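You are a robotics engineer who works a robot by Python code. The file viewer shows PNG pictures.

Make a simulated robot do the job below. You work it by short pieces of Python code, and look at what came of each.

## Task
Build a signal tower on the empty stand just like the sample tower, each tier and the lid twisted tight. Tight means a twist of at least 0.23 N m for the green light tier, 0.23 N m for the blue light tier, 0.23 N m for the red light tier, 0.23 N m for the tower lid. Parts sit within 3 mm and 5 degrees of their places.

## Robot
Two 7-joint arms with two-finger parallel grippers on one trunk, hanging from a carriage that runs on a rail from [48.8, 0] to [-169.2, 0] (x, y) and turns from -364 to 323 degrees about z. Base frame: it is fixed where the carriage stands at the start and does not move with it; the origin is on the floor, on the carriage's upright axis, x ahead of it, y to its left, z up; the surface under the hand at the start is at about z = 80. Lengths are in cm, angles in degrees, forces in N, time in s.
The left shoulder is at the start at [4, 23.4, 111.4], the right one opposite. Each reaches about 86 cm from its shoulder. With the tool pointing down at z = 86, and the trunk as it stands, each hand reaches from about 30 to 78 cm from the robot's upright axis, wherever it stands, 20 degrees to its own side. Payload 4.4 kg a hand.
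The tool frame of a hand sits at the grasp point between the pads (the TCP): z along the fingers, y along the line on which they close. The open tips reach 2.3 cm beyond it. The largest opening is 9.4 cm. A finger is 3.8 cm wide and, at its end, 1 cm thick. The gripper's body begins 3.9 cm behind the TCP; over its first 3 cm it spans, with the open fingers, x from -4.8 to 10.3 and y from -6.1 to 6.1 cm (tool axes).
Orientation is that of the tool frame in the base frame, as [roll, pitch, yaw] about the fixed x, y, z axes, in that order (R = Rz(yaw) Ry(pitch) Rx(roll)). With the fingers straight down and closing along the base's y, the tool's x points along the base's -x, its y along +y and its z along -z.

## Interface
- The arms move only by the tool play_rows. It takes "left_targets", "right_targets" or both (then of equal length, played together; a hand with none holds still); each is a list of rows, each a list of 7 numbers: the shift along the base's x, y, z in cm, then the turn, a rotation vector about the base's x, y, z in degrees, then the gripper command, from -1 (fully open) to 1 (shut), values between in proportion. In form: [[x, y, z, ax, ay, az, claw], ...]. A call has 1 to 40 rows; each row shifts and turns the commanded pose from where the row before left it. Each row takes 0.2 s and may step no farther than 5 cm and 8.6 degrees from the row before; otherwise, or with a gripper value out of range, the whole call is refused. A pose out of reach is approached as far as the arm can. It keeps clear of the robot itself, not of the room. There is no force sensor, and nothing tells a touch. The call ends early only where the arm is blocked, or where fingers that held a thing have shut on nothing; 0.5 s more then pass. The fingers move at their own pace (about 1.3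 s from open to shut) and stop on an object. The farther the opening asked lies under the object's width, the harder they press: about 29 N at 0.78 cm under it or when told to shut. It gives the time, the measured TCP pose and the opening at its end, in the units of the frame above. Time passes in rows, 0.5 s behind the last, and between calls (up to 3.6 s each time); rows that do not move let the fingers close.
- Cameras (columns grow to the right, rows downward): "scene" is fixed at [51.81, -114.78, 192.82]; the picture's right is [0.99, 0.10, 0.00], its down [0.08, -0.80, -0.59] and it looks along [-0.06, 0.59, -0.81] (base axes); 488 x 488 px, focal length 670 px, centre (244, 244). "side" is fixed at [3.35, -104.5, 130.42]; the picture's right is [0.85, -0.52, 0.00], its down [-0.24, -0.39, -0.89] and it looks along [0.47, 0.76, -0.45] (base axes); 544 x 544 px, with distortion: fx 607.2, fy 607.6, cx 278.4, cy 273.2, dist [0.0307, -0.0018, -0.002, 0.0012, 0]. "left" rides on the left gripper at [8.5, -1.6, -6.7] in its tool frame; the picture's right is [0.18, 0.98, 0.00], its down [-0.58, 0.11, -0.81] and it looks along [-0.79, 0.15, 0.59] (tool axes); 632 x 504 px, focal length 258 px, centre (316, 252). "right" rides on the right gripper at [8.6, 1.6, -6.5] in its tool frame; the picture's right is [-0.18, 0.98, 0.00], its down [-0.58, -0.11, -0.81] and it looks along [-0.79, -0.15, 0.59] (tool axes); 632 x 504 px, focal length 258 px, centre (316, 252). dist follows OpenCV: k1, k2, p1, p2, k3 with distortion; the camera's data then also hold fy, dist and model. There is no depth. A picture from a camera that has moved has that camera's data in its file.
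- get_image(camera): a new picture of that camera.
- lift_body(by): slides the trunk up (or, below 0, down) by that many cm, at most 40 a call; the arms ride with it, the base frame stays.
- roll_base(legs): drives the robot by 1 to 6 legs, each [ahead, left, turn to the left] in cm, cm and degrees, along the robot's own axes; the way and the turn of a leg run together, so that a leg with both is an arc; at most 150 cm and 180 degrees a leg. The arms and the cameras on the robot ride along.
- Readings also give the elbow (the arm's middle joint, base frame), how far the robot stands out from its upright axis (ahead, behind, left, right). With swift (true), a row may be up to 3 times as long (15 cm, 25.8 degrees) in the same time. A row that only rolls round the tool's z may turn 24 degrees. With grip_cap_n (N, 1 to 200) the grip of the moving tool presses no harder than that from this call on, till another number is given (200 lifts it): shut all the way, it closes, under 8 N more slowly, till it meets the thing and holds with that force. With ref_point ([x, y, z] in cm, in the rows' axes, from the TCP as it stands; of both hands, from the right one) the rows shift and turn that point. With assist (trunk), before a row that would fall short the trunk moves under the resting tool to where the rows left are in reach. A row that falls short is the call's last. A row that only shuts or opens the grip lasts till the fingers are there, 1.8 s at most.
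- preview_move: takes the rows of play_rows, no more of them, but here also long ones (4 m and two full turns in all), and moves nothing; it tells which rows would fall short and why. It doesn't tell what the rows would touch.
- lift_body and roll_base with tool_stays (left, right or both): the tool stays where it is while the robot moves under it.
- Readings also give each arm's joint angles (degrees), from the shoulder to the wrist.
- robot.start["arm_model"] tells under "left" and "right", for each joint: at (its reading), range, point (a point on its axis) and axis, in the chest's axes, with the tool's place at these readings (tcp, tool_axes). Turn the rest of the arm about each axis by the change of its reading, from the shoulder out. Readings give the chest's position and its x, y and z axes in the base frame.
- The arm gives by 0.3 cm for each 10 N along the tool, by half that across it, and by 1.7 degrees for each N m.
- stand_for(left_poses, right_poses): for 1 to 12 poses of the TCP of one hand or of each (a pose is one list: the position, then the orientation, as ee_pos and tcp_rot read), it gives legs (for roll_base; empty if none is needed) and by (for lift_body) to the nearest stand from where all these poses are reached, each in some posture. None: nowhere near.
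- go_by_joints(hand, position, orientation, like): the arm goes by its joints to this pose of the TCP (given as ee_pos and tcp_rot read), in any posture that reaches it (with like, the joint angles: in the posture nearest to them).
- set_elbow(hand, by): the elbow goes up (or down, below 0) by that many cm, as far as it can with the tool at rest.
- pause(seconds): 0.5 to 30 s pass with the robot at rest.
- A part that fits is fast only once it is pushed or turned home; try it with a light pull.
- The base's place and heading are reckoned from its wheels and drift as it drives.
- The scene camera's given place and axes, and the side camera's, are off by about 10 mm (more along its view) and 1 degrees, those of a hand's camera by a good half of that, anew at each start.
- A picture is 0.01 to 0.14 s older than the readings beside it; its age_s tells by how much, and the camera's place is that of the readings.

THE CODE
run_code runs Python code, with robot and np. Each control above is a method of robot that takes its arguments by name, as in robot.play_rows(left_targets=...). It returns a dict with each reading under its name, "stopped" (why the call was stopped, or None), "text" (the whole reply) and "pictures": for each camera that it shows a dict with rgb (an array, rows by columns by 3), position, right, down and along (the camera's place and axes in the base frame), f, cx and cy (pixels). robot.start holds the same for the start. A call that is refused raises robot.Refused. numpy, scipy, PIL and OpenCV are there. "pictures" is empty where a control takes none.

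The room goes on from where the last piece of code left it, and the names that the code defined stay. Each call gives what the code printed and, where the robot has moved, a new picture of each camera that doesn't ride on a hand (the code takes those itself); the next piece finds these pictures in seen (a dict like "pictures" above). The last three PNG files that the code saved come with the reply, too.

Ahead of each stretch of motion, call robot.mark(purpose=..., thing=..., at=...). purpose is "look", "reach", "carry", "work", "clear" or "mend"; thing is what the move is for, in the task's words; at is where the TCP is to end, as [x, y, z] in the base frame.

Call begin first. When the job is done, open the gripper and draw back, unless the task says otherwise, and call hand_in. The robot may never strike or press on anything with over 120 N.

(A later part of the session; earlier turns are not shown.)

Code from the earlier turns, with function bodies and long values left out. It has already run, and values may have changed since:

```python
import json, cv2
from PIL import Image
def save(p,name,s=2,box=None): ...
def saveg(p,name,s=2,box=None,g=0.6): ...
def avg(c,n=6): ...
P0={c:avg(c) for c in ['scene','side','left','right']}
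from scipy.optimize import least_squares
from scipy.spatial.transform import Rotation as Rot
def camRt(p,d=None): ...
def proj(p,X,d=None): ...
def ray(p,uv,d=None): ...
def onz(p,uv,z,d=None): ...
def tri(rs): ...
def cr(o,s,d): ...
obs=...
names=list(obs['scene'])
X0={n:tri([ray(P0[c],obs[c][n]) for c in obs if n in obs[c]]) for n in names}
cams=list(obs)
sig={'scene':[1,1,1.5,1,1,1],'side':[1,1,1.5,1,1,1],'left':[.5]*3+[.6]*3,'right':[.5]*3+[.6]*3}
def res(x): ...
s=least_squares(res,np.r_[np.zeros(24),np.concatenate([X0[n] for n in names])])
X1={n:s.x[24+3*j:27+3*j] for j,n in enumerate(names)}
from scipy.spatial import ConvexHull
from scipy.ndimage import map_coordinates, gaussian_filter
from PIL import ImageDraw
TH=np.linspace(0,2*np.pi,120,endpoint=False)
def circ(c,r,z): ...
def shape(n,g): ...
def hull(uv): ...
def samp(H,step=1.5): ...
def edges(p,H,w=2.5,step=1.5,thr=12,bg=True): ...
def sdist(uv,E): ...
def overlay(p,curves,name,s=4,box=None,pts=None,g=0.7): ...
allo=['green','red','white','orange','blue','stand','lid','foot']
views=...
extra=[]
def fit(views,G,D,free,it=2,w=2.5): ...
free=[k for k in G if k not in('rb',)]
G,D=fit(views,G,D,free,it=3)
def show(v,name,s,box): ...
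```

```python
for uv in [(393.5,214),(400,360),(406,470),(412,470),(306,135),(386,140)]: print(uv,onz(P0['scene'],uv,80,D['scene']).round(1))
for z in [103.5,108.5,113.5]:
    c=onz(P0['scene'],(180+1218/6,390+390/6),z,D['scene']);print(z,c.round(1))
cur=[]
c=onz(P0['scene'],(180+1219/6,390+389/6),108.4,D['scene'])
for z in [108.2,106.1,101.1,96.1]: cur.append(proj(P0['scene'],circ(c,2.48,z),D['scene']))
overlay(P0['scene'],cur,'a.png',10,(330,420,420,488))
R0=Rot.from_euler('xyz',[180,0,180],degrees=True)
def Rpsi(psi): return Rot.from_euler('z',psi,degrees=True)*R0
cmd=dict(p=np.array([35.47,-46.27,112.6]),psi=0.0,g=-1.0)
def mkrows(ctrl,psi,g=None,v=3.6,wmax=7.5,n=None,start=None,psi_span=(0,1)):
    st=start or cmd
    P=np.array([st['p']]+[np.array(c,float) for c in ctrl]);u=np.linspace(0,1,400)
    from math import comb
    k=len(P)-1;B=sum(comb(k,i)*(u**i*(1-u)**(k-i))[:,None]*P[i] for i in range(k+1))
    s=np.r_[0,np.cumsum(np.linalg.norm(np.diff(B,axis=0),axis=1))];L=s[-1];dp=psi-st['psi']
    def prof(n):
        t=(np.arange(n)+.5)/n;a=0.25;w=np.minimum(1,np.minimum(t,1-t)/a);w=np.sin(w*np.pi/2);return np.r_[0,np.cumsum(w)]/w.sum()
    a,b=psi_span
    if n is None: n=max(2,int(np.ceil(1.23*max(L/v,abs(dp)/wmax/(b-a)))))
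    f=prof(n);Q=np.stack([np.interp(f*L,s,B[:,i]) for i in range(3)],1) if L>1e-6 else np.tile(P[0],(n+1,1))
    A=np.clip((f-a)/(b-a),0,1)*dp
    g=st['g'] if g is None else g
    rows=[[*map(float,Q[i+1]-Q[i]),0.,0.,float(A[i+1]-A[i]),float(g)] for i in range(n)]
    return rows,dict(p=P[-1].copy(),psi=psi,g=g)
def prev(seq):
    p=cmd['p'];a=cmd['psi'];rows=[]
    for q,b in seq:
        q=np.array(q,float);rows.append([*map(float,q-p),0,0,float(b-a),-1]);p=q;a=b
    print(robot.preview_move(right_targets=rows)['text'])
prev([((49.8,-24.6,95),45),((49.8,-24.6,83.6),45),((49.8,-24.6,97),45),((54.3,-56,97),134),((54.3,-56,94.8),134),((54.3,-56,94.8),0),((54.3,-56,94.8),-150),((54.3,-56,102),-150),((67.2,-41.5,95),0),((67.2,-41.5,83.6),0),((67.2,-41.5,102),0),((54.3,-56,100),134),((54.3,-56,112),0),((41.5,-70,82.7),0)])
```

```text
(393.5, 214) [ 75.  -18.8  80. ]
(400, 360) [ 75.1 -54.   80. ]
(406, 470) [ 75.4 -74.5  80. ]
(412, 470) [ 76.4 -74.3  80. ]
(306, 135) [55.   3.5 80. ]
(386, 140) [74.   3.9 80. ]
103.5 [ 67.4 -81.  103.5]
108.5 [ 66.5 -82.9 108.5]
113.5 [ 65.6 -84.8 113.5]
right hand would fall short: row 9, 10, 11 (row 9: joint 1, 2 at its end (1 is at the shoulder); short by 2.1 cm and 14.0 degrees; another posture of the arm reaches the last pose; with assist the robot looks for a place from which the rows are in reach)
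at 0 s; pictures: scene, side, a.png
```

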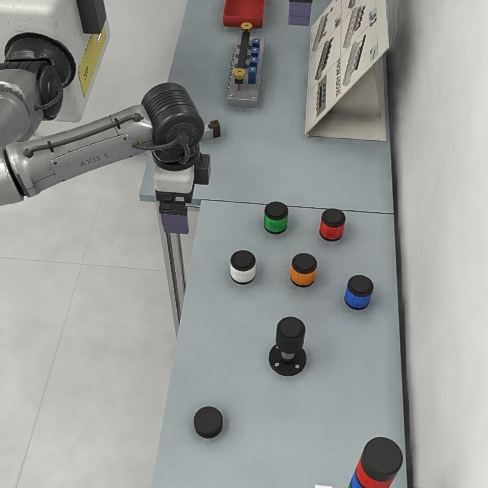

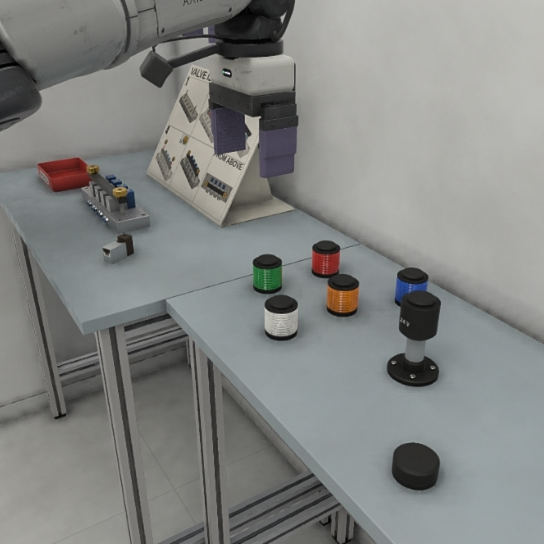

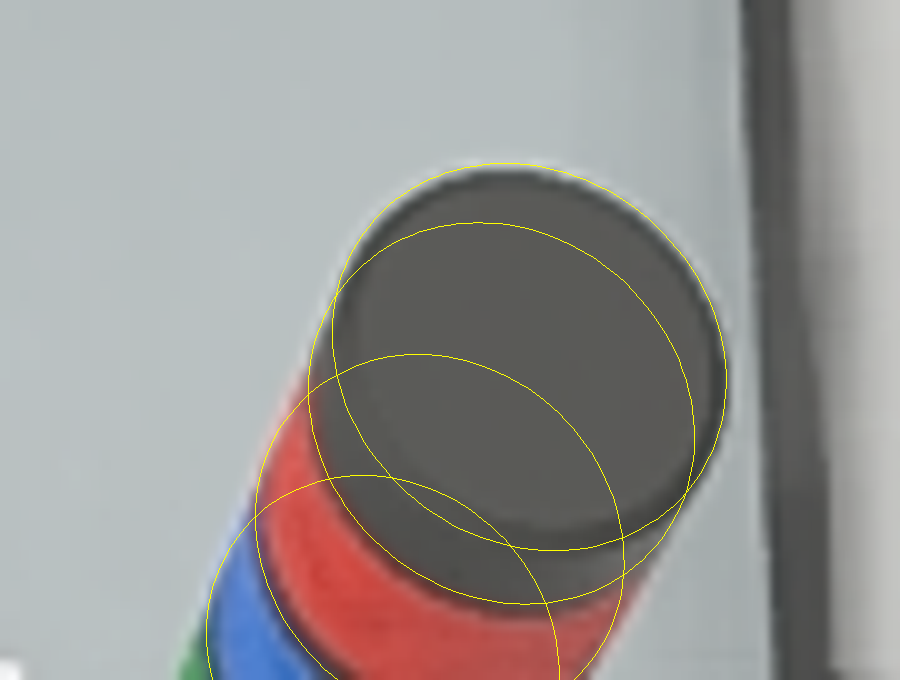

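```python
AM=robot.start['arm_model']['right']
def fk(q,chest=np.array([0,0,111.5])):
    R=np.eye(3);t=np.zeros(3);pts=[]
    for i in range(7):
        p=np.array(AM['point'][i]);a=np.array(AM['axis'][i]);a=a/np.linalg.norm(a)
        pts.append(R@p+t+chest)
        Ri=Rot.from_rotvec(a*np.radians(q[i]-AM['at'][i])).as_matrix()
        t=t+R@(p-Ri@p);R=R@Ri
    return R@np.array(AM['tcp'])+t+chest,R@np.array(AM['tool_axes']).T,pts
g_=(49.8,-24.6);s_=(54.3,-56);b_=(67.2,-41.5);r_=(61.6,-25.2);l_=(41.5,-70)
for e in [90,0,-90,-150]:
  for pb in [0,45]:
    print(e,pb,end=' ')
    prev([((*g_,95),45),((*g_,83.6),45),((*g_,97),45),((*s_,97),134),((*s_,94.8),134),((*s_,94.8),e),((*s_,102),e),((*b_,95),pb),((*b_,83.6),pb),((*b_,102),pb),((*s_,100),134)])
poses=[[*g_,83.6,180,0,-135],[*b_,83.6,180,0,-135],[*b_,100,180,0,-135],[*r_,83.6,180,0,-135],[*l_,82.7,180,0,-135],[*s_,95,180,0,-46],[*s_,114,180,0,-46],[*s_,114,180,0,40]]
r=robot.stand_for(right_poses=poses);print(r['text'])
```

```text
90 0 right hand would fall short: row 8, 9, 10 (row 8: joint 1, 2 at its end (1 is at the shoulder); short by 2.3 cm and 9.0 degrees; another posture of the arm reaches the last pose; with assist the robot looks for a place from which the rows are in reach)
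90 45 right hand would fall short: row 8, 9, 10 (row 8: joint 1, 2 at its end (1 is at the shoulder); short by 2.3 cm and 5.0 degrees; another posture of the arm reaches the last pose; with assist the robot looks for a place from which the rows are in reach)
0 0 right hand would fall short: row 8, 9, 10 (row 8: joint 1, 2 at its end (1 is at the shoulder); short by 2.2 cm and 0.0 degrees; another posture of the arm reaches the last pose; with assist the robot looks for a place from which the rows are in reach)
0 45 right hand would fall short: row 8, 9, 10 (row 8: joint 1, 2 at its end (1 is at the shoulder); short by 2.3 cm and 5.0 degrees; another posture of the arm reaches the last pose; with assist the robot looks for a place from which the rows are in reach)
-90 0 right hand would fall short: row 8, 9, 10 (row 8: joint 1, 2 at its end (1 is at the shoulder); short by 2.3 cm and 9.0 degrees; another posture of the arm reaches the last pose; with assist the robot looks for a place from which the rows are in reach)
-90 45 right hand would fall short: row 8, 9, 10 (row 8: joint 1, 2 at its end (1 is at the shoulder); short by 2.1 cm and 13.0 degrees; another posture of the arm reaches the last pose; with assist the robot looks for a place from which the rows are in reach)
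-150 0 right hand would fall short: row 8, 9, 10 (row 8: joint 1, 2 at its end (1 is at the shoulder); short by 2.1 cm and 14.0 degrees; another posture of the arm reaches the last pose; with assist the robot looks for a place from which the rows are in reach)
-150 45 right hand would fall short: row 8, 9, 10 (row 8: joint 1, 2 at its end (1 is at the shoulder); short by 2.2 cm and 20.0 degrees; another posture of the arm reaches the last pose; with assist the robot looks for a place from which the rows are in reach)
legs: [[14.98, 0.0, 0.0]]
by: 0.0
at 0 s; pictures: scene, side
```

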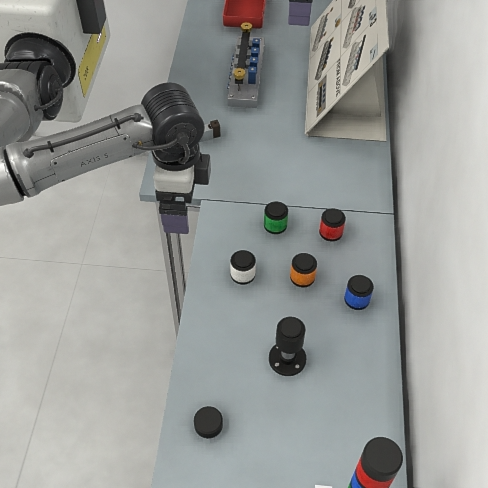

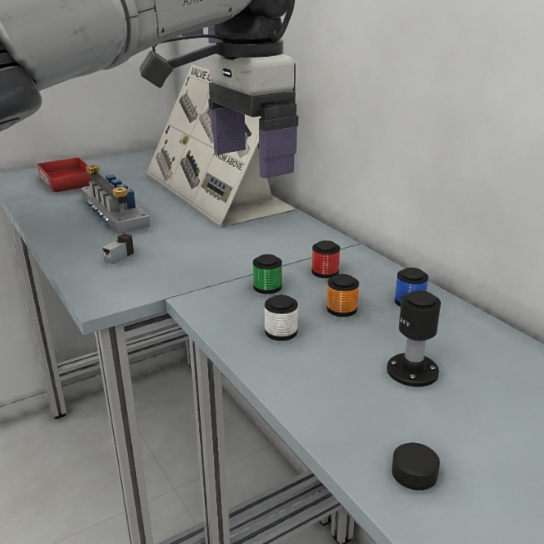

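```python
for dx in [8,12,15]:
    S=lambda a,z:(a[0]-dx,a[1],z)
    print(dx)
    prev([(S(g_,95),45),(S(g_,83.6),45),(S(g_,97),45),(S(s_,97),134),(S(s_,94.8),134),(S(s_,94.8),45),(S(s_,102),45),(S(b_,95),45),(S(b_,83.6),45),(S(b_,102),45),(S(s_,100),134),(S(s_,107),45),(S(r_,95),45),(S(r_,83.6),45),(S(r_,100),45),(S(s_,107),134),(S(s_,112),45)])
    prev([(S(g_,83.6),45),(S(s_,97),134),(S(s_,105),-150),(S(s_,112),-150),(S(l_,100),0),(S(l_,82.7),0),(S(l_,112),0),(S(s_,112),134),(S(s_,118),134)])
# card top corner
print(tri([ray(P0['scene'],(389,47),D['scene']),ray(P0['left'],(328,251.5),D['left'])]))
```

```text
8
right hand would fall short: row 9, 14 (row 9: joint 1, 2 at its end (1 is at the shoulder); short by 0.5 cm and 0.0 degrees; another posture of the arm reaches the last pose; with assist the robot looks for a place from which the rows are in reach)
every row is in reach
12
every row is in reach
every row is in reach
15
every row is in reach
every row is in reach
[ 69.92733305   3.37038856 106.29564749]
at 0 s; pictures: scene, side
```

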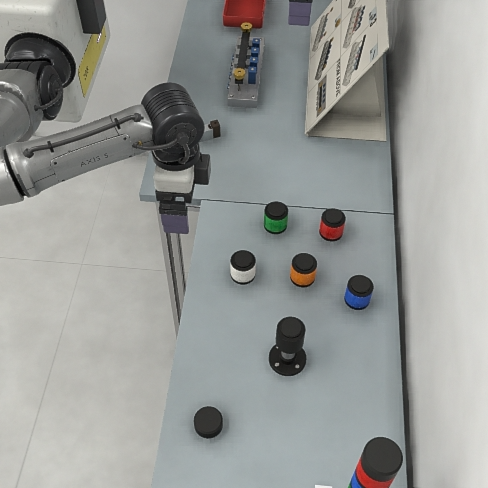

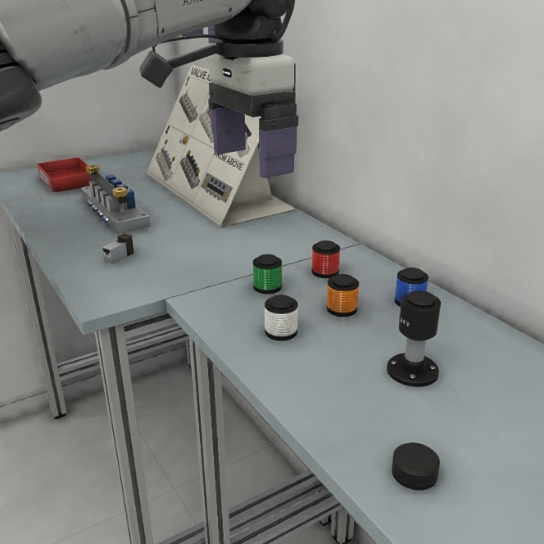

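```python
robot.mark(purpose='reach',thing='green light tier',at=[49.8,-24.6,83.6])
r=robot.roll_base(legs=[[13,0,0]]);print(r['text'])
P1={c:avg(c) for c in ['scene','side','left','right']}
saveg(P1['right'],'a.png',2,g=0.8)
```

```text
t: 1.8
left_ee_pos: [64.59, -2.16, 120.31]
left_tcp_rot: [180.0, 0.0, -179.9]
left_grip_width: 9.39
left_joint angles: [105.6, 6.5, -70.3, 73.9, -79.9, 114.4, -107.7]
left_elbow: [52.73, 24.62, 122.6]
right_ee_pos: [48.25, -45.98, 112.57]
right_tcp_rot: [-180.0, 0.1, -179.8]
right_grip_width: 9.39
right_joint angles: [6.8, 109.0, 9.0, 116.2, 114.1, -95.4, 27.6]
right_elbow: [18.49, -58.74, 124.33]
trunk travel left (down, up): [-25.1, 51.9]
robot x, y, heading: [12.88, 0.04, -0.0]
stands out: [56.6, 9.4, 32.5, 66.6]
chest position: [12.8, 0.01, 111.34]
chest axes: [[1.0, 0.0019, -0.0004], [-0.0019, 1.0, 0.0], [0.0004, 0.0, 1.0]]
at 2 s; pictures: scene, side, a.png
```

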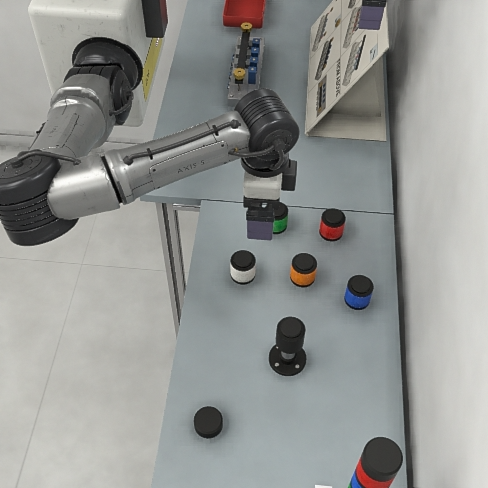

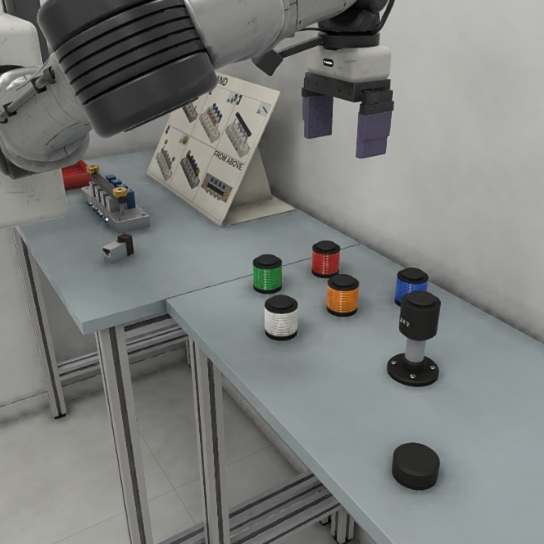

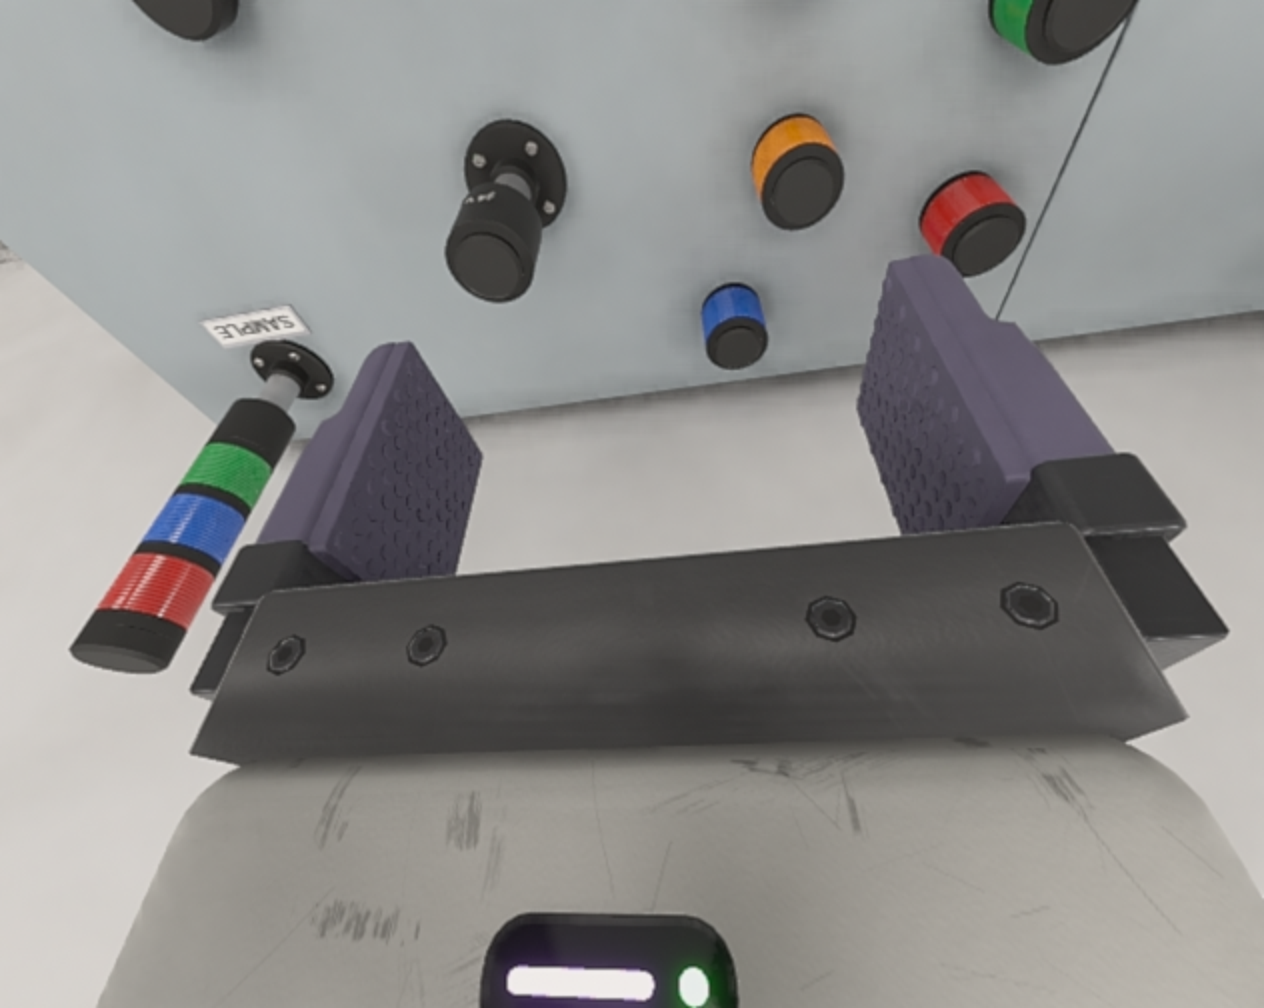

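```python
print(P1['right']['position'],fk(r['right_joint angles'],np.array([12.88,0,111.45]))[0])
cmd=dict(p=np.array([48.32,-46.14,112.55]),psi=0.1,g=-1.0)
log=[]
def yaw_of(r):
    M=(Rot.from_euler('xyz',r['right_tcp_rot'],degrees=True)*Rpsi(cmd['psi']).inv()).as_rotvec(degrees=True);return M
def play(rows,new,**kw):
    global cmd
    r=robot.play_rows(right_targets=rows,**kw);cmd=new
    e=np.array(r['right_ee_pos'])-cmd['p']
    print('t',r['t'],'stopped',r['stopped'],'pos',r['right_ee_pos'],'err',e.round(2),'rot err',yaw_of(r).round(2),'w',r['right_grip_width'],'q',r['right_joint angles'],'chest',r['chest position'])
    log.append((dict(cmd),{k:v for k,v in r.items() if k!='pictures'}));return r
c1=dict(cmd)
rows,new=mkrows([(49.3,-30,106),(49.8,-24.6,99),(49.8,-24.6,91)],70)
print(len(rows),robot.preview_move(right_targets=rows)['text'])
r=play(rows,new)
P2={c:avg(c) for c in ['scene','side','right']};c2=dict(cmd)
saveg(P2['right'],'a.png',2,g=0.8)
```

```text
[ 39.71 -44.47 119.05] [ 48.35045686 -46.19228904 112.51409121]
12 every row is in reach
t 4.7 stopped None pos [49.65, -24.55, 90.87] err [-0.15  0.05 -0.13] rot err [-0.06  0.13  0.1 ] w 9.39 q [-49.8, 136.2, 30.8, 134.6, 92.5, -50.9, 4.9] chest [12.83, -0.01, 111.55]
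at 5 s; pictures: scene, side, a.png
```

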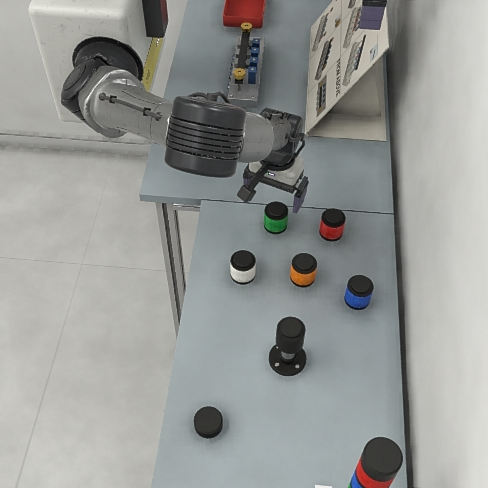

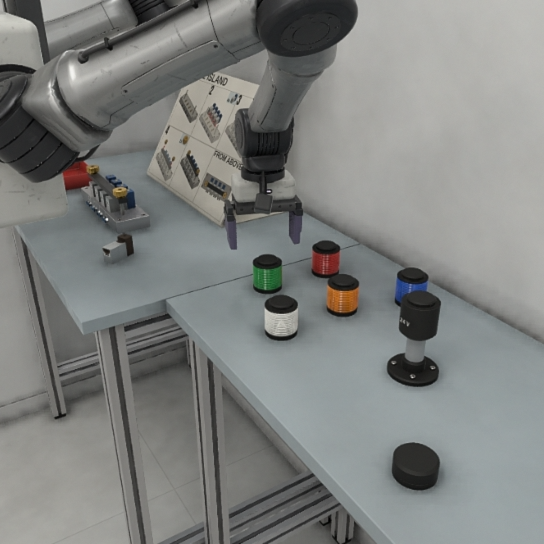

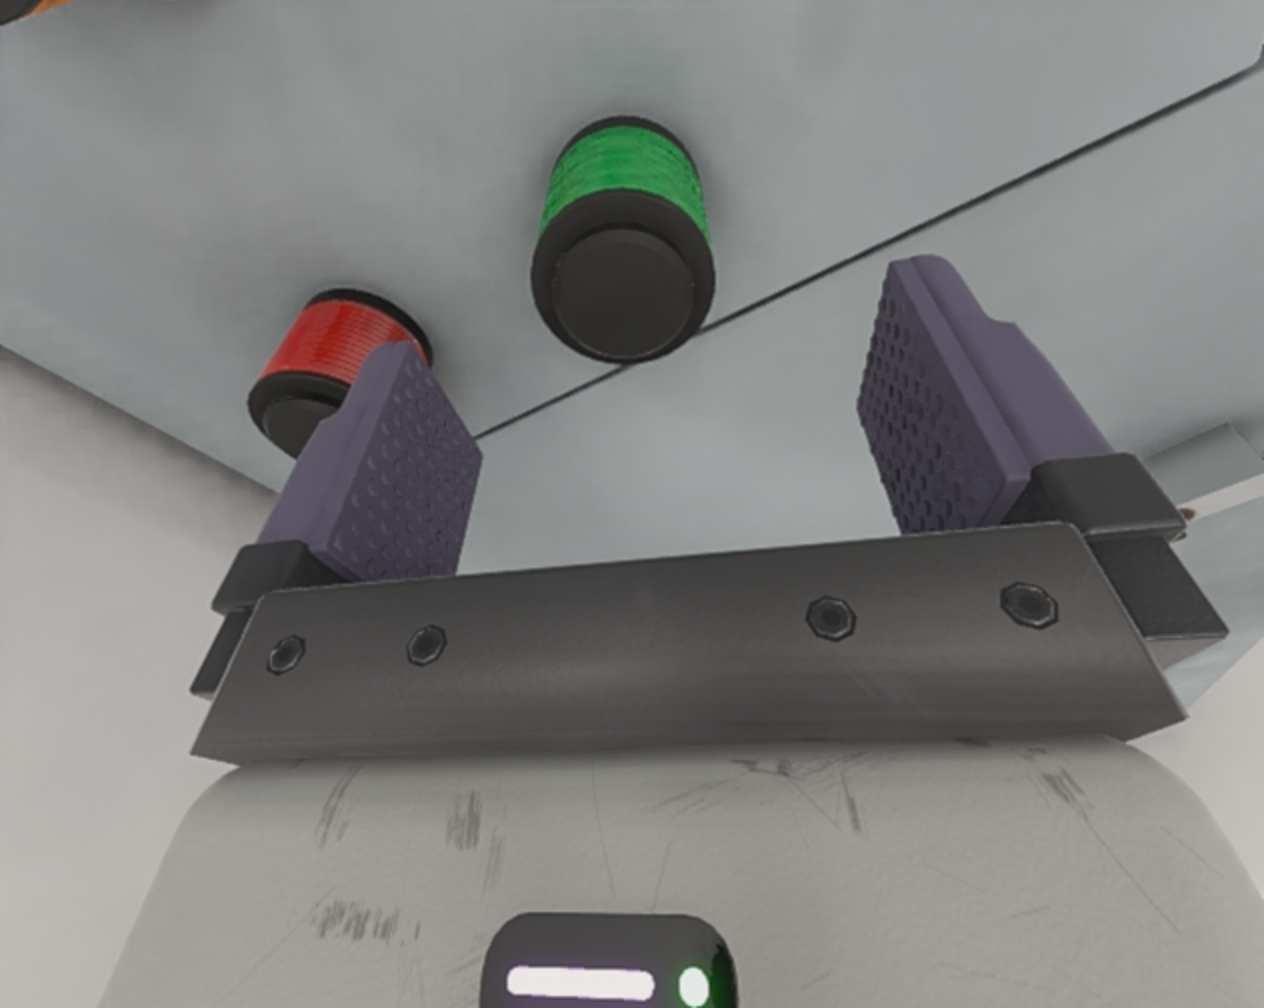

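```python
def toolpose(r,c=None):
    R=Rot.from_euler('xyz',r['right_tcp_rot'],degrees=True).as_matrix();return np.array(r['right_ee_pos']),R
# nominal mount from the readings
rs=[robot.start,None,log[0][1]]
Ms=[]
for p,r_,c in [(P0['right'],robot.start,None),(P2['right'],log[0][1],None)]:
    t,R=toolpose(r_);Rc,tc=camRt(p);print((R.T@(tc-t)).round(2),(R.T@Rc).round(4).T);Ms.append(R.T@Rc)
MR=Rot.from_matrix(Ms).mean().as_matrix();Mt=np.array([8.6,1.6,-6.5])
print('fk',fk(log[0][1]['right_joint angles'],np.array([12.85,0,111.47]))[0], 'from cam',camRt(P2['right'])[1]-Rpsi(70).as_matrix()@Mt)
def handpic(p,t,R):
    q=dict(p);Rc=R@MR;q.update(position=np.array(t)+R@Mt,right=Rc[:,0],down=Rc[:,1],along=Rc[:,2]);return q
ptool=handpic(P2['right'],np.zeros(3),np.eye(3))
for d in [None,D['right']]: print((proj(ptool,[[1.9,-4.7,2.3],[-1.9,-4.7,2.3],[1.9,4.7,2.3],[-1.9,4.7,2.3]],d)*2).round(0))
saveg(P2['right'],'a.png',7,(90,155,260,305),g=0.7);saveg(P2['right'],'b.png',7,(415,115,605,285),g=0.7);saveg(P2['side'],'c.png',9,(210,170,320,300),g=0.7)
```

```text
[ 8.72  1.89 -6.38] [[-1.841e-01  9.829e-01 -2.000e-04]
 [-5.820e-01 -1.092e-01 -8.058e-01]
 [-7.921e-01 -1.482e-01  5.922e-01]]
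[ 8.53  1.79 -6.53] [[-1.850e-01  9.827e-01  1.000e-04]
 [-5.816e-01 -1.094e-01 -8.061e-01]
 [-7.922e-01 -1.492e-01  5.918e-01]]
fk [ 49.60020381 -24.55189446  90.92545627] from cam [ 49.52488143 -24.41587569  90.92      ]
[[409. 391.]
 [480. 493.]
 [852. 323.]
 [829. 452.]]
[[430. 348.]
 [498. 461.]
 [887. 277.]
 [854. 419.]]
at 5 s; pictures: a.png, b.png, c.png
```

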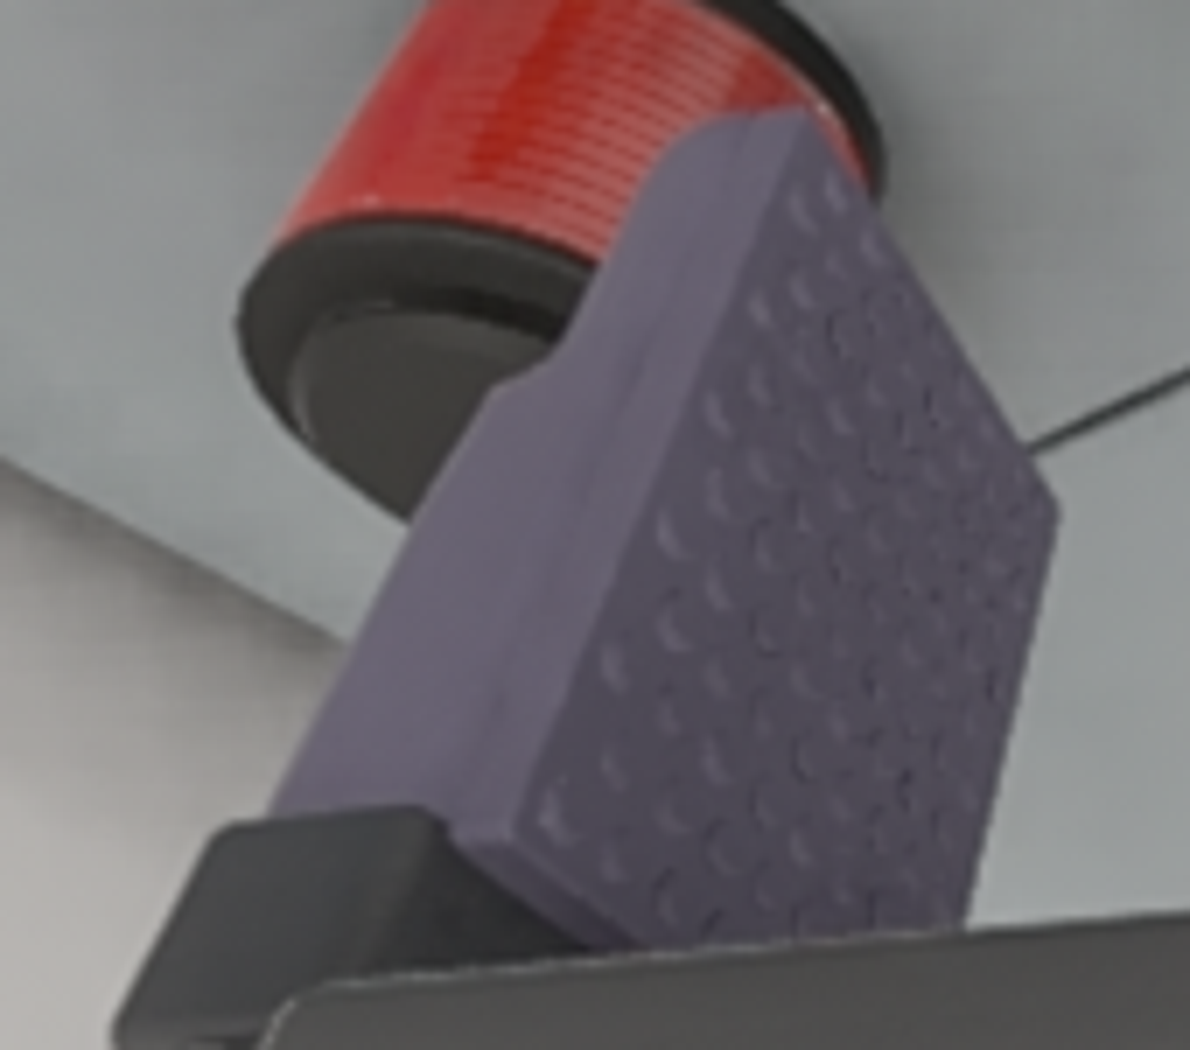

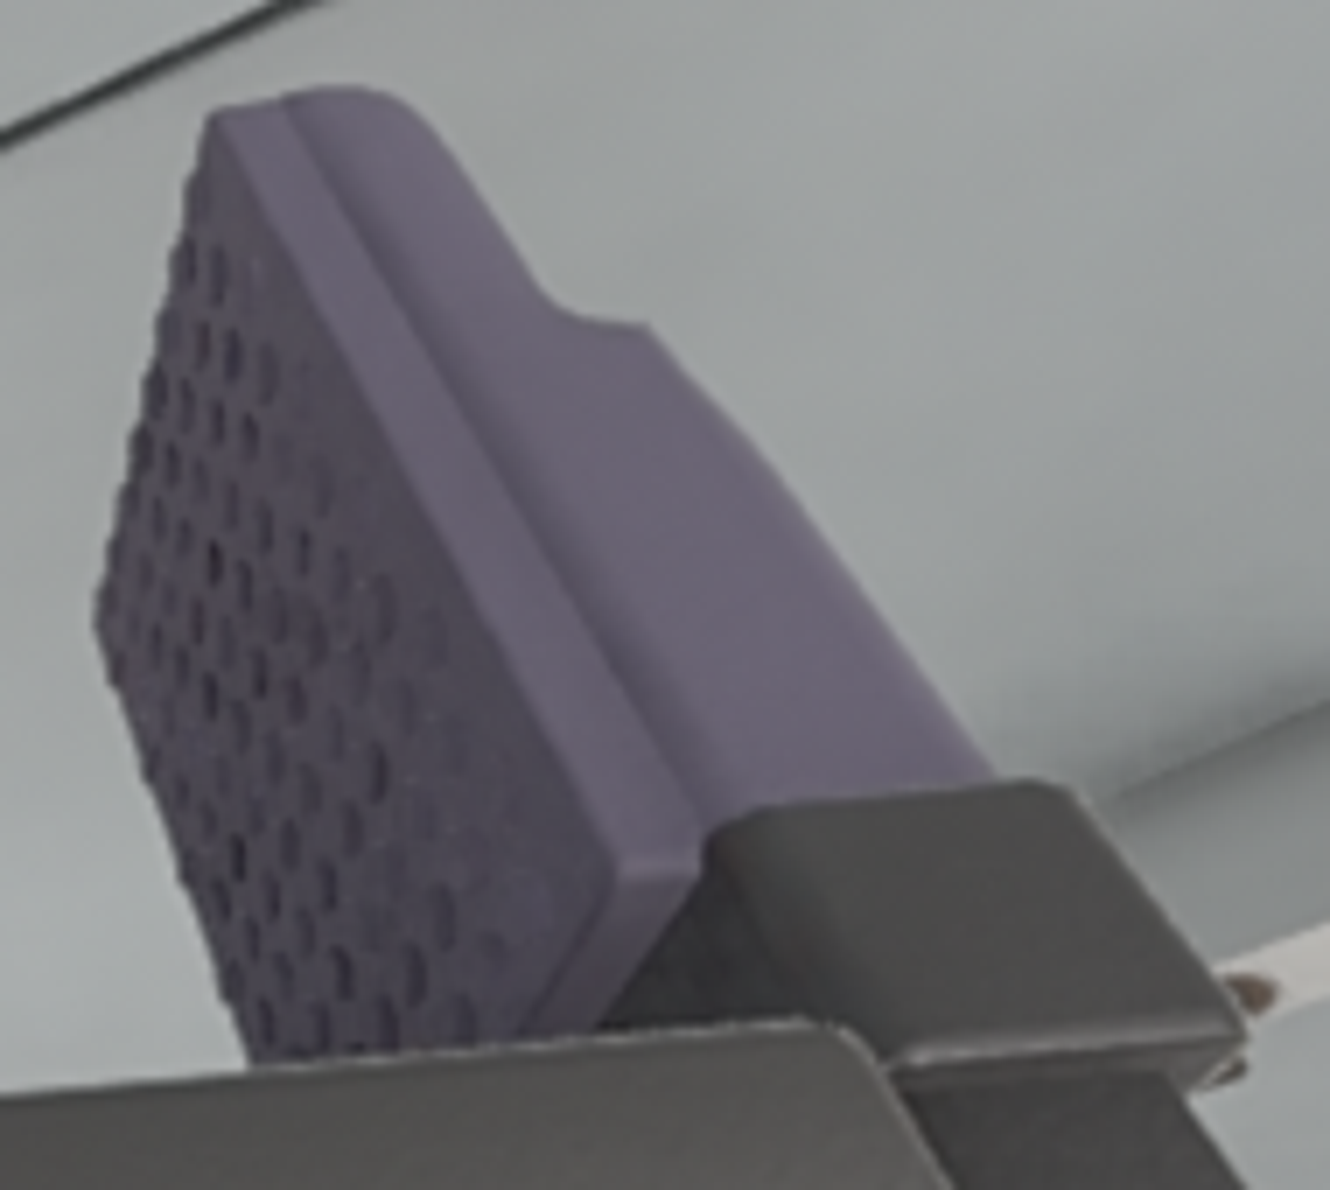

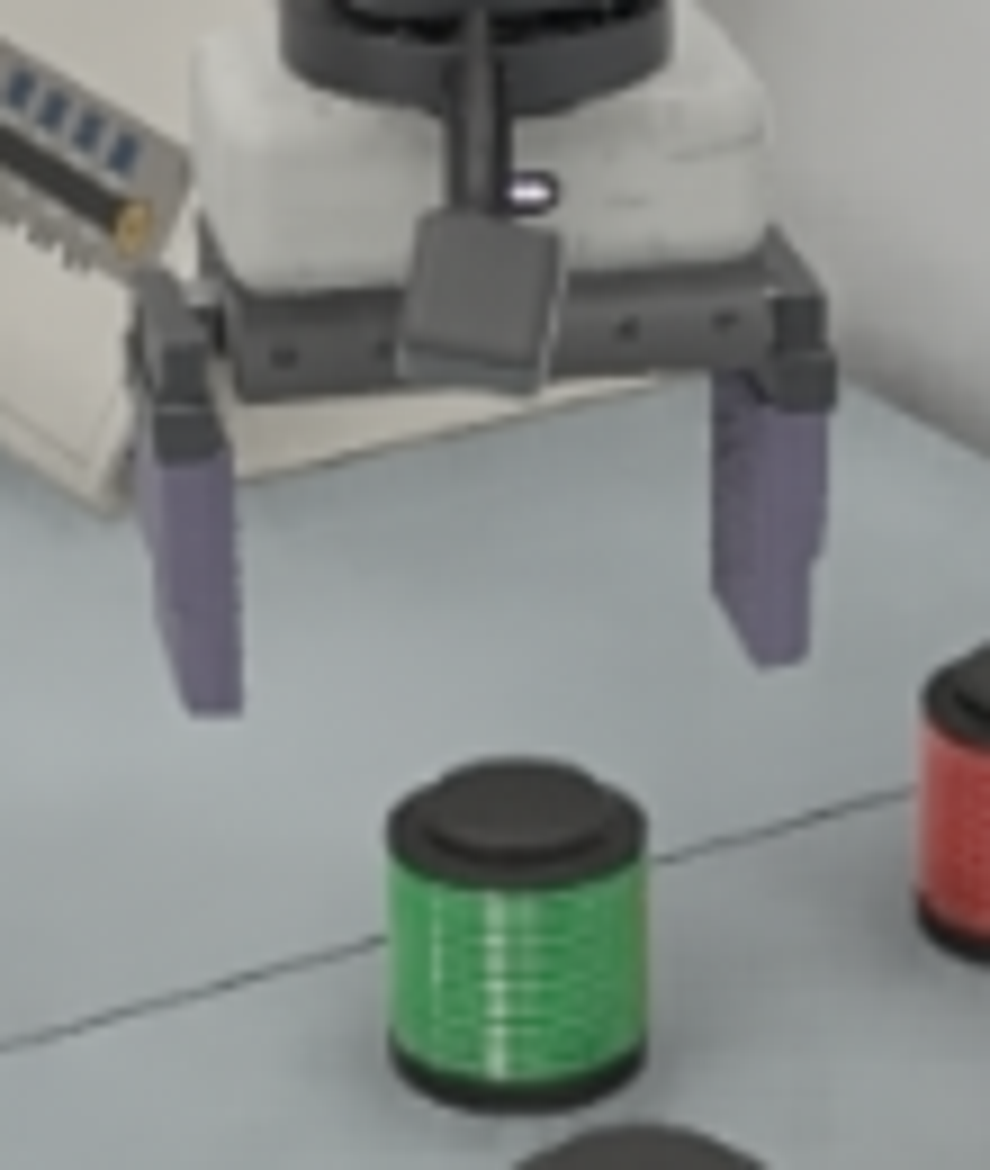

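```python
def vp(v,g):
    if 'id' not in v: return v['p']
    t,R=vtool(v,g);return handpic(v['p'],t,R)
def vtool(v,g):
    i=v['id'];e=np.array([g[f'{i}_{k}'] for k in range(6)])
    return v['t']+e[:3],Rot.from_rotvec(np.radians(e[3:])).as_matrix()@v['R']
prior={}
def handview(i,p,t,psi,o,st=0.06,sr=0.1):
    for k in range(6): G.setdefault(f'{i}_{k}',0.0);prior[f'{i}_{k}']=(0,st if k<3 else sr)
    return dict(cam='right',id=i,p=p,t=np.array(t,float),R=Rpsi(psi).as_matrix(),o=o)
sig['right']=[.8]*3+[.9]*3
def fit(views,free,it=2,w=2.5,verbose=True):
    global G,D
    free=list(free)+[f"{v['id']}_{k}" for v in views if 'id' in v for k in range(6)]
    for _ in range(it):
        for v in views:
            p=vp(v,G);v['E']={n:edges(p,hull(proj(p,shape(n,G),D[v['cam']])),w=v.get('w',w) if _==0 else 2,step=v.get('step',2)) for n in v['o']}
        def un(x):
            g=dict(G);g.update(zip(free,x[24:]));return g,{c:x[6*i:6*i+6] for i,c in enumerate(cams)}
        def res(x):
            g,d=un(x);r=[d[c]/np.array(sig[c])/0.7 for c in cams];sh={}
            r.append(np.array([(g[k]-prior[k][0])/prior[k][1] for k in free if k in prior]))
            for v in views:
                p=vp(v,g)
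                for n,E in v['E'].items():
                    if len(E):
                        if n not in sh: sh[n]=shape(n,g)
                        e=sdist(proj(p,sh[n],d[v['cam']]),E)-g['bias']; r.append(e/(1+(e/0.5)**2)**.35/0.6)
            for f in extra: r.append(f(g,d))
            return np.concatenate(r)
        s=least_squares(res,np.r_[np.concatenate([D[c] for c in cams]),[G[k] for k in free]],max_nfev=8)
        G,D=un(s.x)
    sd=np.sqrt(np.diag(np.linalg.pinv(s.jac.T@s.jac)))
    for v in views: print(v['cam'],{n:(len(E),round(float(np.median(abs(sdist(proj(vp(v,G),shape(n,G),D[v['cam']]),E)))),2)) for n,E in v['E'].items() if len(E)},[round(float(G[f"{v['id']}_{k}"]),2) for k in range(6)] if 'id' in v else '')
    for i,c in enumerate(cams): print(c,D[c].round(2),sd[6*i:6*i+6].round(2))
    print({k:(round(float(G[k]),2),round(float(e),2)) for k,e in zip(free,sd[24:]) if '_' not in k})
def show(v,name,s,box=None): overlay(v['p'],[hull(proj(vp(v,G),shape(n,G),D[v['cam']])) for n in v['o']],name,s,box,np.vstack(list(v['E'].values())))
G.update(fw=1.87,fy=4.72,fz=2.3,fz0=-2.0,bias=-0.1);prior.update(fw=(1.87,.08),fy=(4.72,.03),fz=(2.28,.06),bias=(0,0.2),zt=(80,0.3))
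o7=['green','red','orange','blue','stand','lid','foot']
V2=handview('h2',P2['right'],[49.63,-24.55,90.92],70.1,['green','red']);V2['w']=7;V2['step']=3
views=[dict(cam='scene',p=P0['scene'],o=o7),dict(cam='side',p=P0['side'],o=o7),dict(cam='left',p=P0['left'],o=['red','blue','orange']),
 handview('h0',P0['right'],[35.45,-46.2,112.56],0.1,[o for o in o7 if o!='red'],st=0.15),handview('h1',P1['right'],[48.3,-46.12,112.55],0.15,['red','orange','blue','stand','foot','green','lid']),V2]
def fing(g,d):
    a,b,c,c0=g['fw'],g['fy'],g['fz'],g['fz0']
    X=np.array([[a,-b,c],[-a,-b,c],[a,-b,c0],[a,b,c],[-a,b,c],[a,b,c0]])
    e=(proj(ptool,X,d['right'])-np.array([(205,169.9),(241.7,227.6),(162.9,275),(445,130.7),(428.6,203.9),(503.9,239)])).ravel()/0.8
    t,R=vtool(V2,g)
    e2=(proj(P2['side'],X[[3,0,1]]@R.T+t,d['side'])-np.array([(237,249.4),(294.2,244.3),(289.1,235.6)])).ravel()/0.5
    return np.r_[e,e2]
extra[:]=[fing]
free0=[k for k in G if '_' not in k and k!='rb']
import time;t0=time.time()
fit(views,free0,it=2);print(time.time()-t0)
show(V2,'a.png',4,(100,40,400,250))
```

```text
code12:34: RuntimeWarning: invalid value encountered in sqrt
  sd=np.sqrt(np.diag(np.linalg.pinv(s.jac.T@s.jac)))
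scene {'green': (48, 0.14), 'red': (48, 0.15), 'orange': (49, 0.16), 'blue': (52, 0.13), 'stand': (45, 0.11), 'lid': (50, 0.13), 'foot': (44, 0.13)} 
side {'green': (60, 0.08), 'red': (52, 0.17), 'orange': (58, 0.17), 'blue': (45, 0.13), 'stand': (59, 0.2), 'lid': (78, 0.09), 'foot': (60, 0.1)} 
left {'red': (80, 0.12), 'blue': (85, 0.11), 'orange': (34, 0.12)} 
right {'green': (64, 0.22), 'orange': (60, 0.25), 'blue': (51, 0.2), 'stand': (60, 0.26), 'lid': (66, 0.26), 'foot': (51, 0.28)} [-0.02, -0.05, 0.01, -0.07, -0.01, 0.03]
right {'red': (70, 0.18), 'orange': (79, 0.19), 'blue': (62, 0.17), 'stand': (70, 0.13), 'foot': (66, 0.15), 'green': (48, 0.2), 'lid': (31, 0.19)} [0.01, -0.0, 0.01, -0.07, 0.04, 0.07]
right {'green': (109, 0.18), 'red': (62, 0.18)} [-0.01, -0.01, 0.0, 0.02, 0.04, -0.02]
scene [-0.02 -0.14  1.23  0.79  0.48  0.13] [0.28 0.23 0.33 0.1  0.12 0.12]
side [-0.68 -0.1  -0.06 -0.31  0.34  0.24] [0.21 0.15 0.24 0.07 0.12 0.09]
right [-0.33  0.93  0.66 -0.26 -0.03 -0.37] [0.03 0.05 0.06 0.09 0.12 0.08]
left [ 0.35 -0.17  0.43 -0.18 -0.16  0.92] [0.13 0.16 0.15 0.15 0.15 0.13]
{'zt': (80.02, 0.11), 'r': (2.48, 0.01), 'h': (4.89, 0.02), 'hb': (0.53, 0.03), 'rl': (2.48, 0.01), 'hl': (2.28, 0.03), 'rs': (2.48, 0.01), 'zs': (91.2, 0.09), 'zs0': (86.75, 0.1), 'rf': (3.48, 0.02), 'hf': (0.58, 0.04), 'greenx': (50.27, 0.06), 'greeny': (-24.68, 0.06), 'redx': (62.11, 0.08), 'redy': (-25.37, 0.07), 'whitex': (26384.96, nan), 'whitey': (-61551.34, 0.0), 'orangex': (56.64, 0.07), 'orangey': (-37.48, 0.05), 'bluex': (67.54, 0.09), 'bluey': (-41.63, 0.07), 'standx': (54.68, 0.08), 'standy': (-56.0, 0.07), 'lidx': (41.82, 0.1), 'lidy': (-69.98, 0.1), 'fw': (1.84, 0.02), 'fy': (4.75, 0.02), 'fz': (2.27, 0.06), 'fz0': (-2.82, 0.07), 'bias': (-0.14, 0.06)}
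15.553776979446411
at 5 s; pictures: a.png
```

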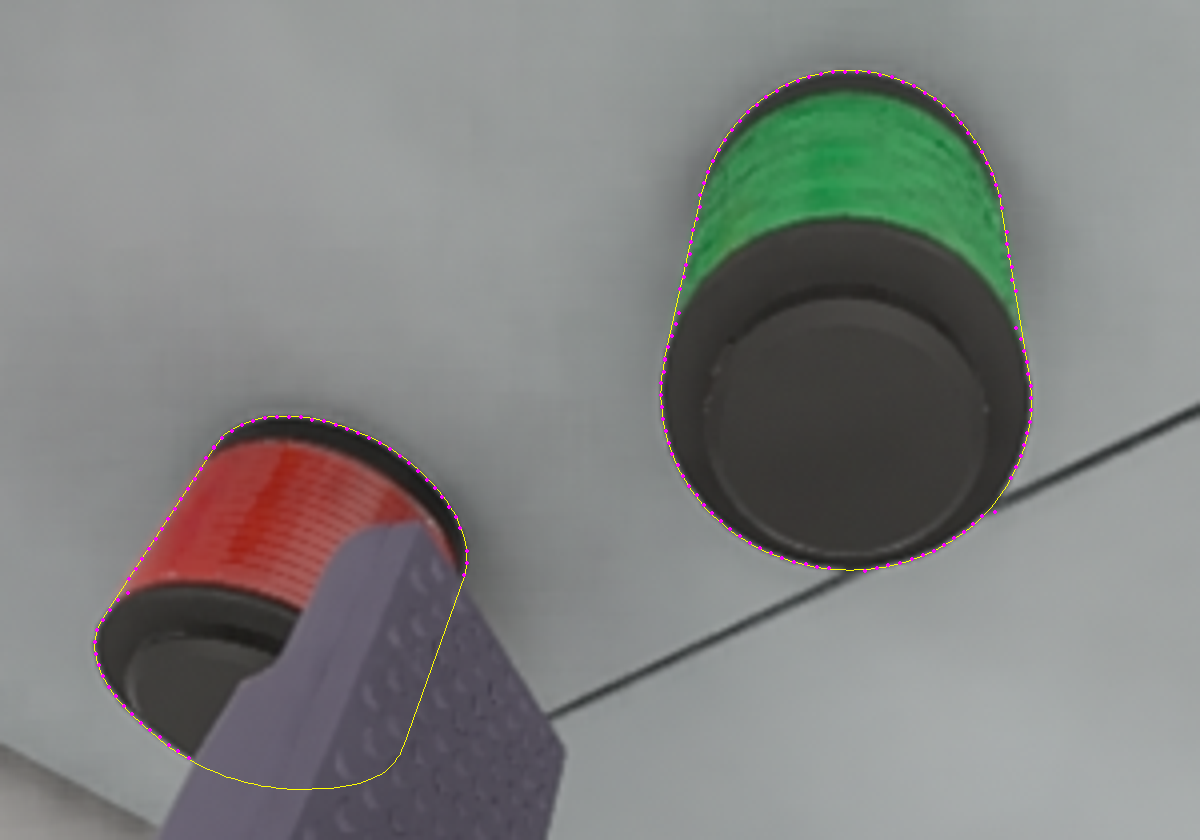

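```python
G['whitex'],G['whitey']=44.6,-38.0;free0=[k for k in free0 if 'white' not in k]
cmd['p']=np.array([49.62,-24.56,90.92]);cmd['psi']=70.1
gw=lambda w:1-2*w/9.4
rows,new=mkrows([(50.27,-24.68,88.5),(50.27,-24.68,86.5),(50.27,-24.68,83.6)],70.1,g=gw(7),v=2.2)
rows.append([0,0,0,0,0,0,gw(7)]);rows.append([0,0,0,0,0,0,1]);new['g']=1
r=play(rows,new,grip_cap_n=15)
P3={c:avg(c) for c in ['side','right']};c3=dict(cmd);r3=r
saveg(P3['right'],'a.png',2,g=0.7)
```

```text
t 7.1 stopped None pos [50.56, -24.64, 83.68] err [0.29 0.04 0.08] rot err [-0.13 -0.06  0.1 ] w 4.93 q [-61.1, 139.5, 28.7, 130.1, 80.4, -44.9, 11.5] chest [12.83, -0.01, 111.55]
at 7 s; pictures: scene, side, a.png
```

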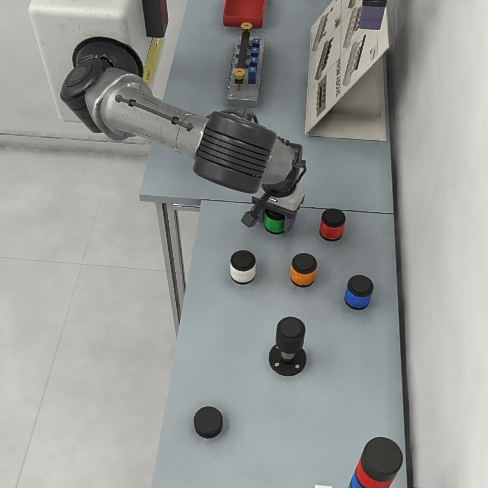

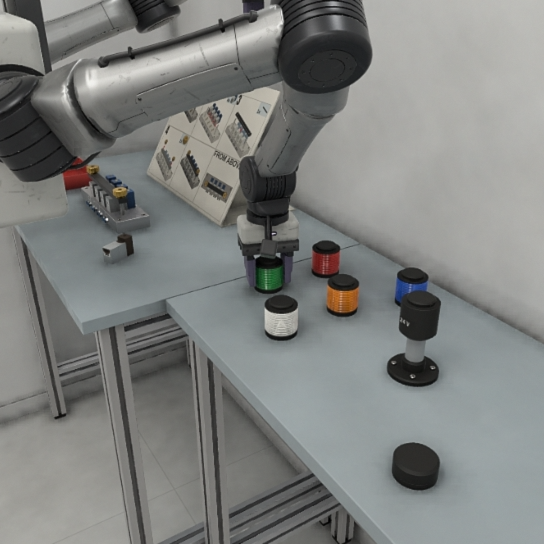

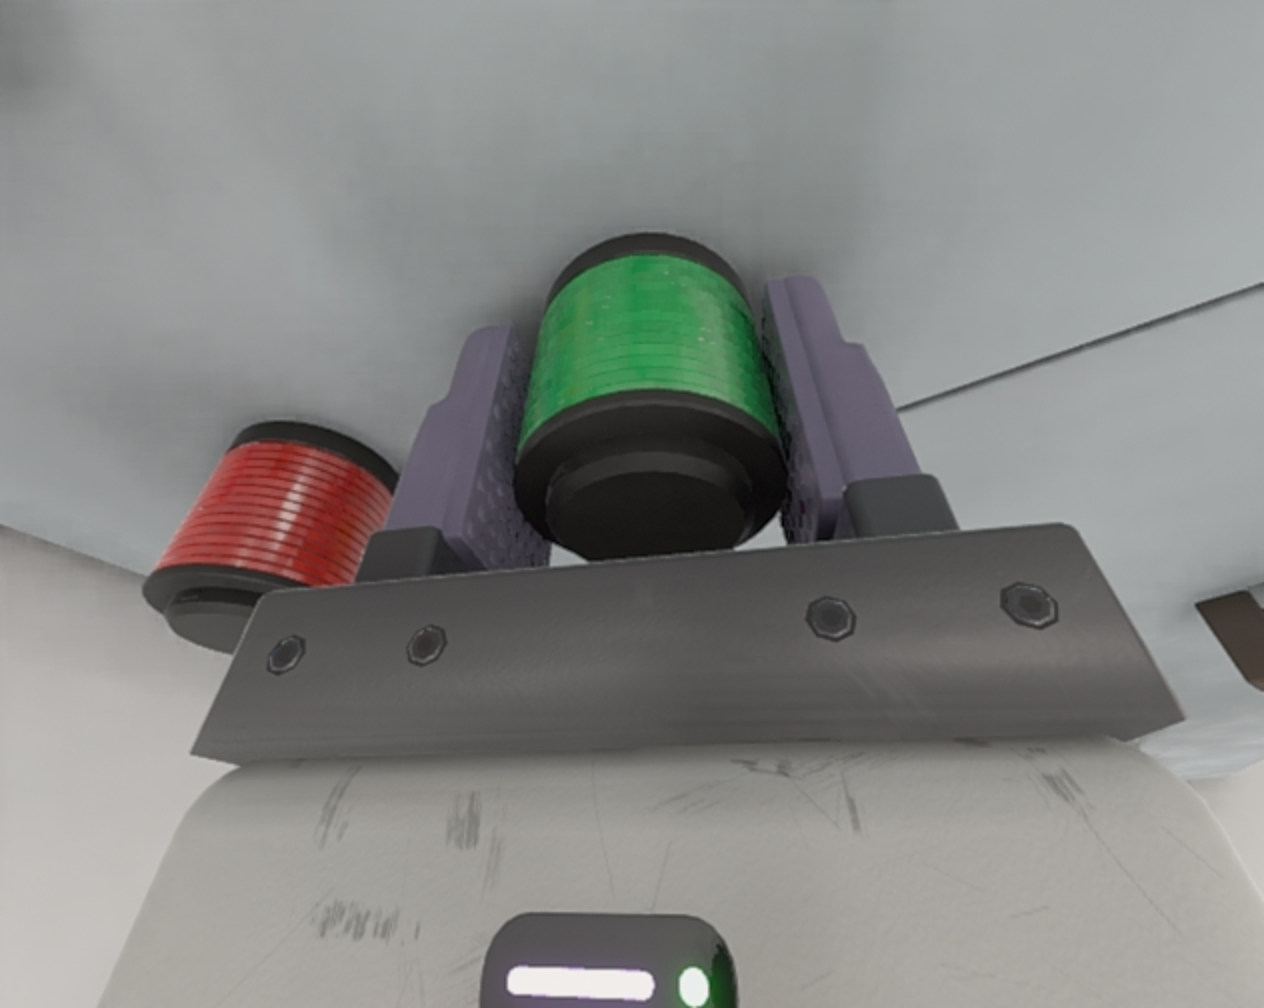

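```python
def best(r,p=None):
    ch=np.array([12.85,0,111.47]);f,Rf,_=fk(r['right_joint angles'],ch);t,R=toolpose(r)
    s=f"ee {t.round(2)} fk {f.round(2)} fkrot {(Rot.from_matrix(Rf)*Rpsi(cmd['psi']).inv()).as_rotvec(degrees=True).round(2)}"
    if p is not None: s+=f" cam {(camRt(p)[1]-R@Mt).round(2)}"
    print(s)
best(r3,P3['right'])
def colmask(p,col):
    a=np.asarray(p['rgb'],float);k={'red':0,'green':1,'blue':2}[col];o=[i for i in range(3) if i!=k]
    return a[...,k]-np.maximum(a[...,o[0]],a[...,o[1]])
def tier_pts(c,tilt=(0,0),lid=False):
    if lid: X=np.vstack([circ((0,0),G['rl'],0),circ((0,0),G['rl'],G['hl']-.2),circ((0,0),G['rl']-.2,G['hl'])])
    else: X=np.vstack([circ((0,0),G['r'],0),circ((0,0),G['r'],G['h']),circ((0,0),G['rb'],G['h']+G['hb'])])
    return Rot.from_rotvec(np.radians([*tilt,0])).apply(X)+c
pup=lambda p:handpic(p,np.zeros(3),R0.as_matrix())   # hand picture in a level frame at the TCP (psi=0)
def inhand(p,z0,lid=False,name=None,fixz=False):
    q=pup(p);x=np.array([0,0,z0])
    for w in (6,3,2):
        E=edges(q,hull(proj(q,tier_pts(x,lid=lid),D['right'])),w=w,thr=6,bg=False);E=E[E[:,1]<268]
        s=least_squares(lambda x:np.r_[sdist(proj(q,tier_pts(x,lid=lid),D['right']),E)-G['bias'],(x[2]-z0)*(1000 if fixz else 0)],x,loss='cauchy',f_scale=0.5);x=s.x
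    if name: overlay(p,[hull(proj(q,tier_pts(x,lid=lid),D['right']))],name,5,(220,60,440,300),E)
    print('in hand',x.round(3),np.median(abs(s.fun)).round(2));return x
hg=inhand(P3['right'],-3.65,name='a.png')
```

```text
ee [ 50.56 -24.64  83.68] fk [ 50.37 -24.74  83.66] fkrot [-0.04 -0.07 -0.02] cam [ 50.47 -24.62  83.58]
in hand [-0.033 -0.016 -3.663] 0.23
at 7 s; pictures: a.png
```

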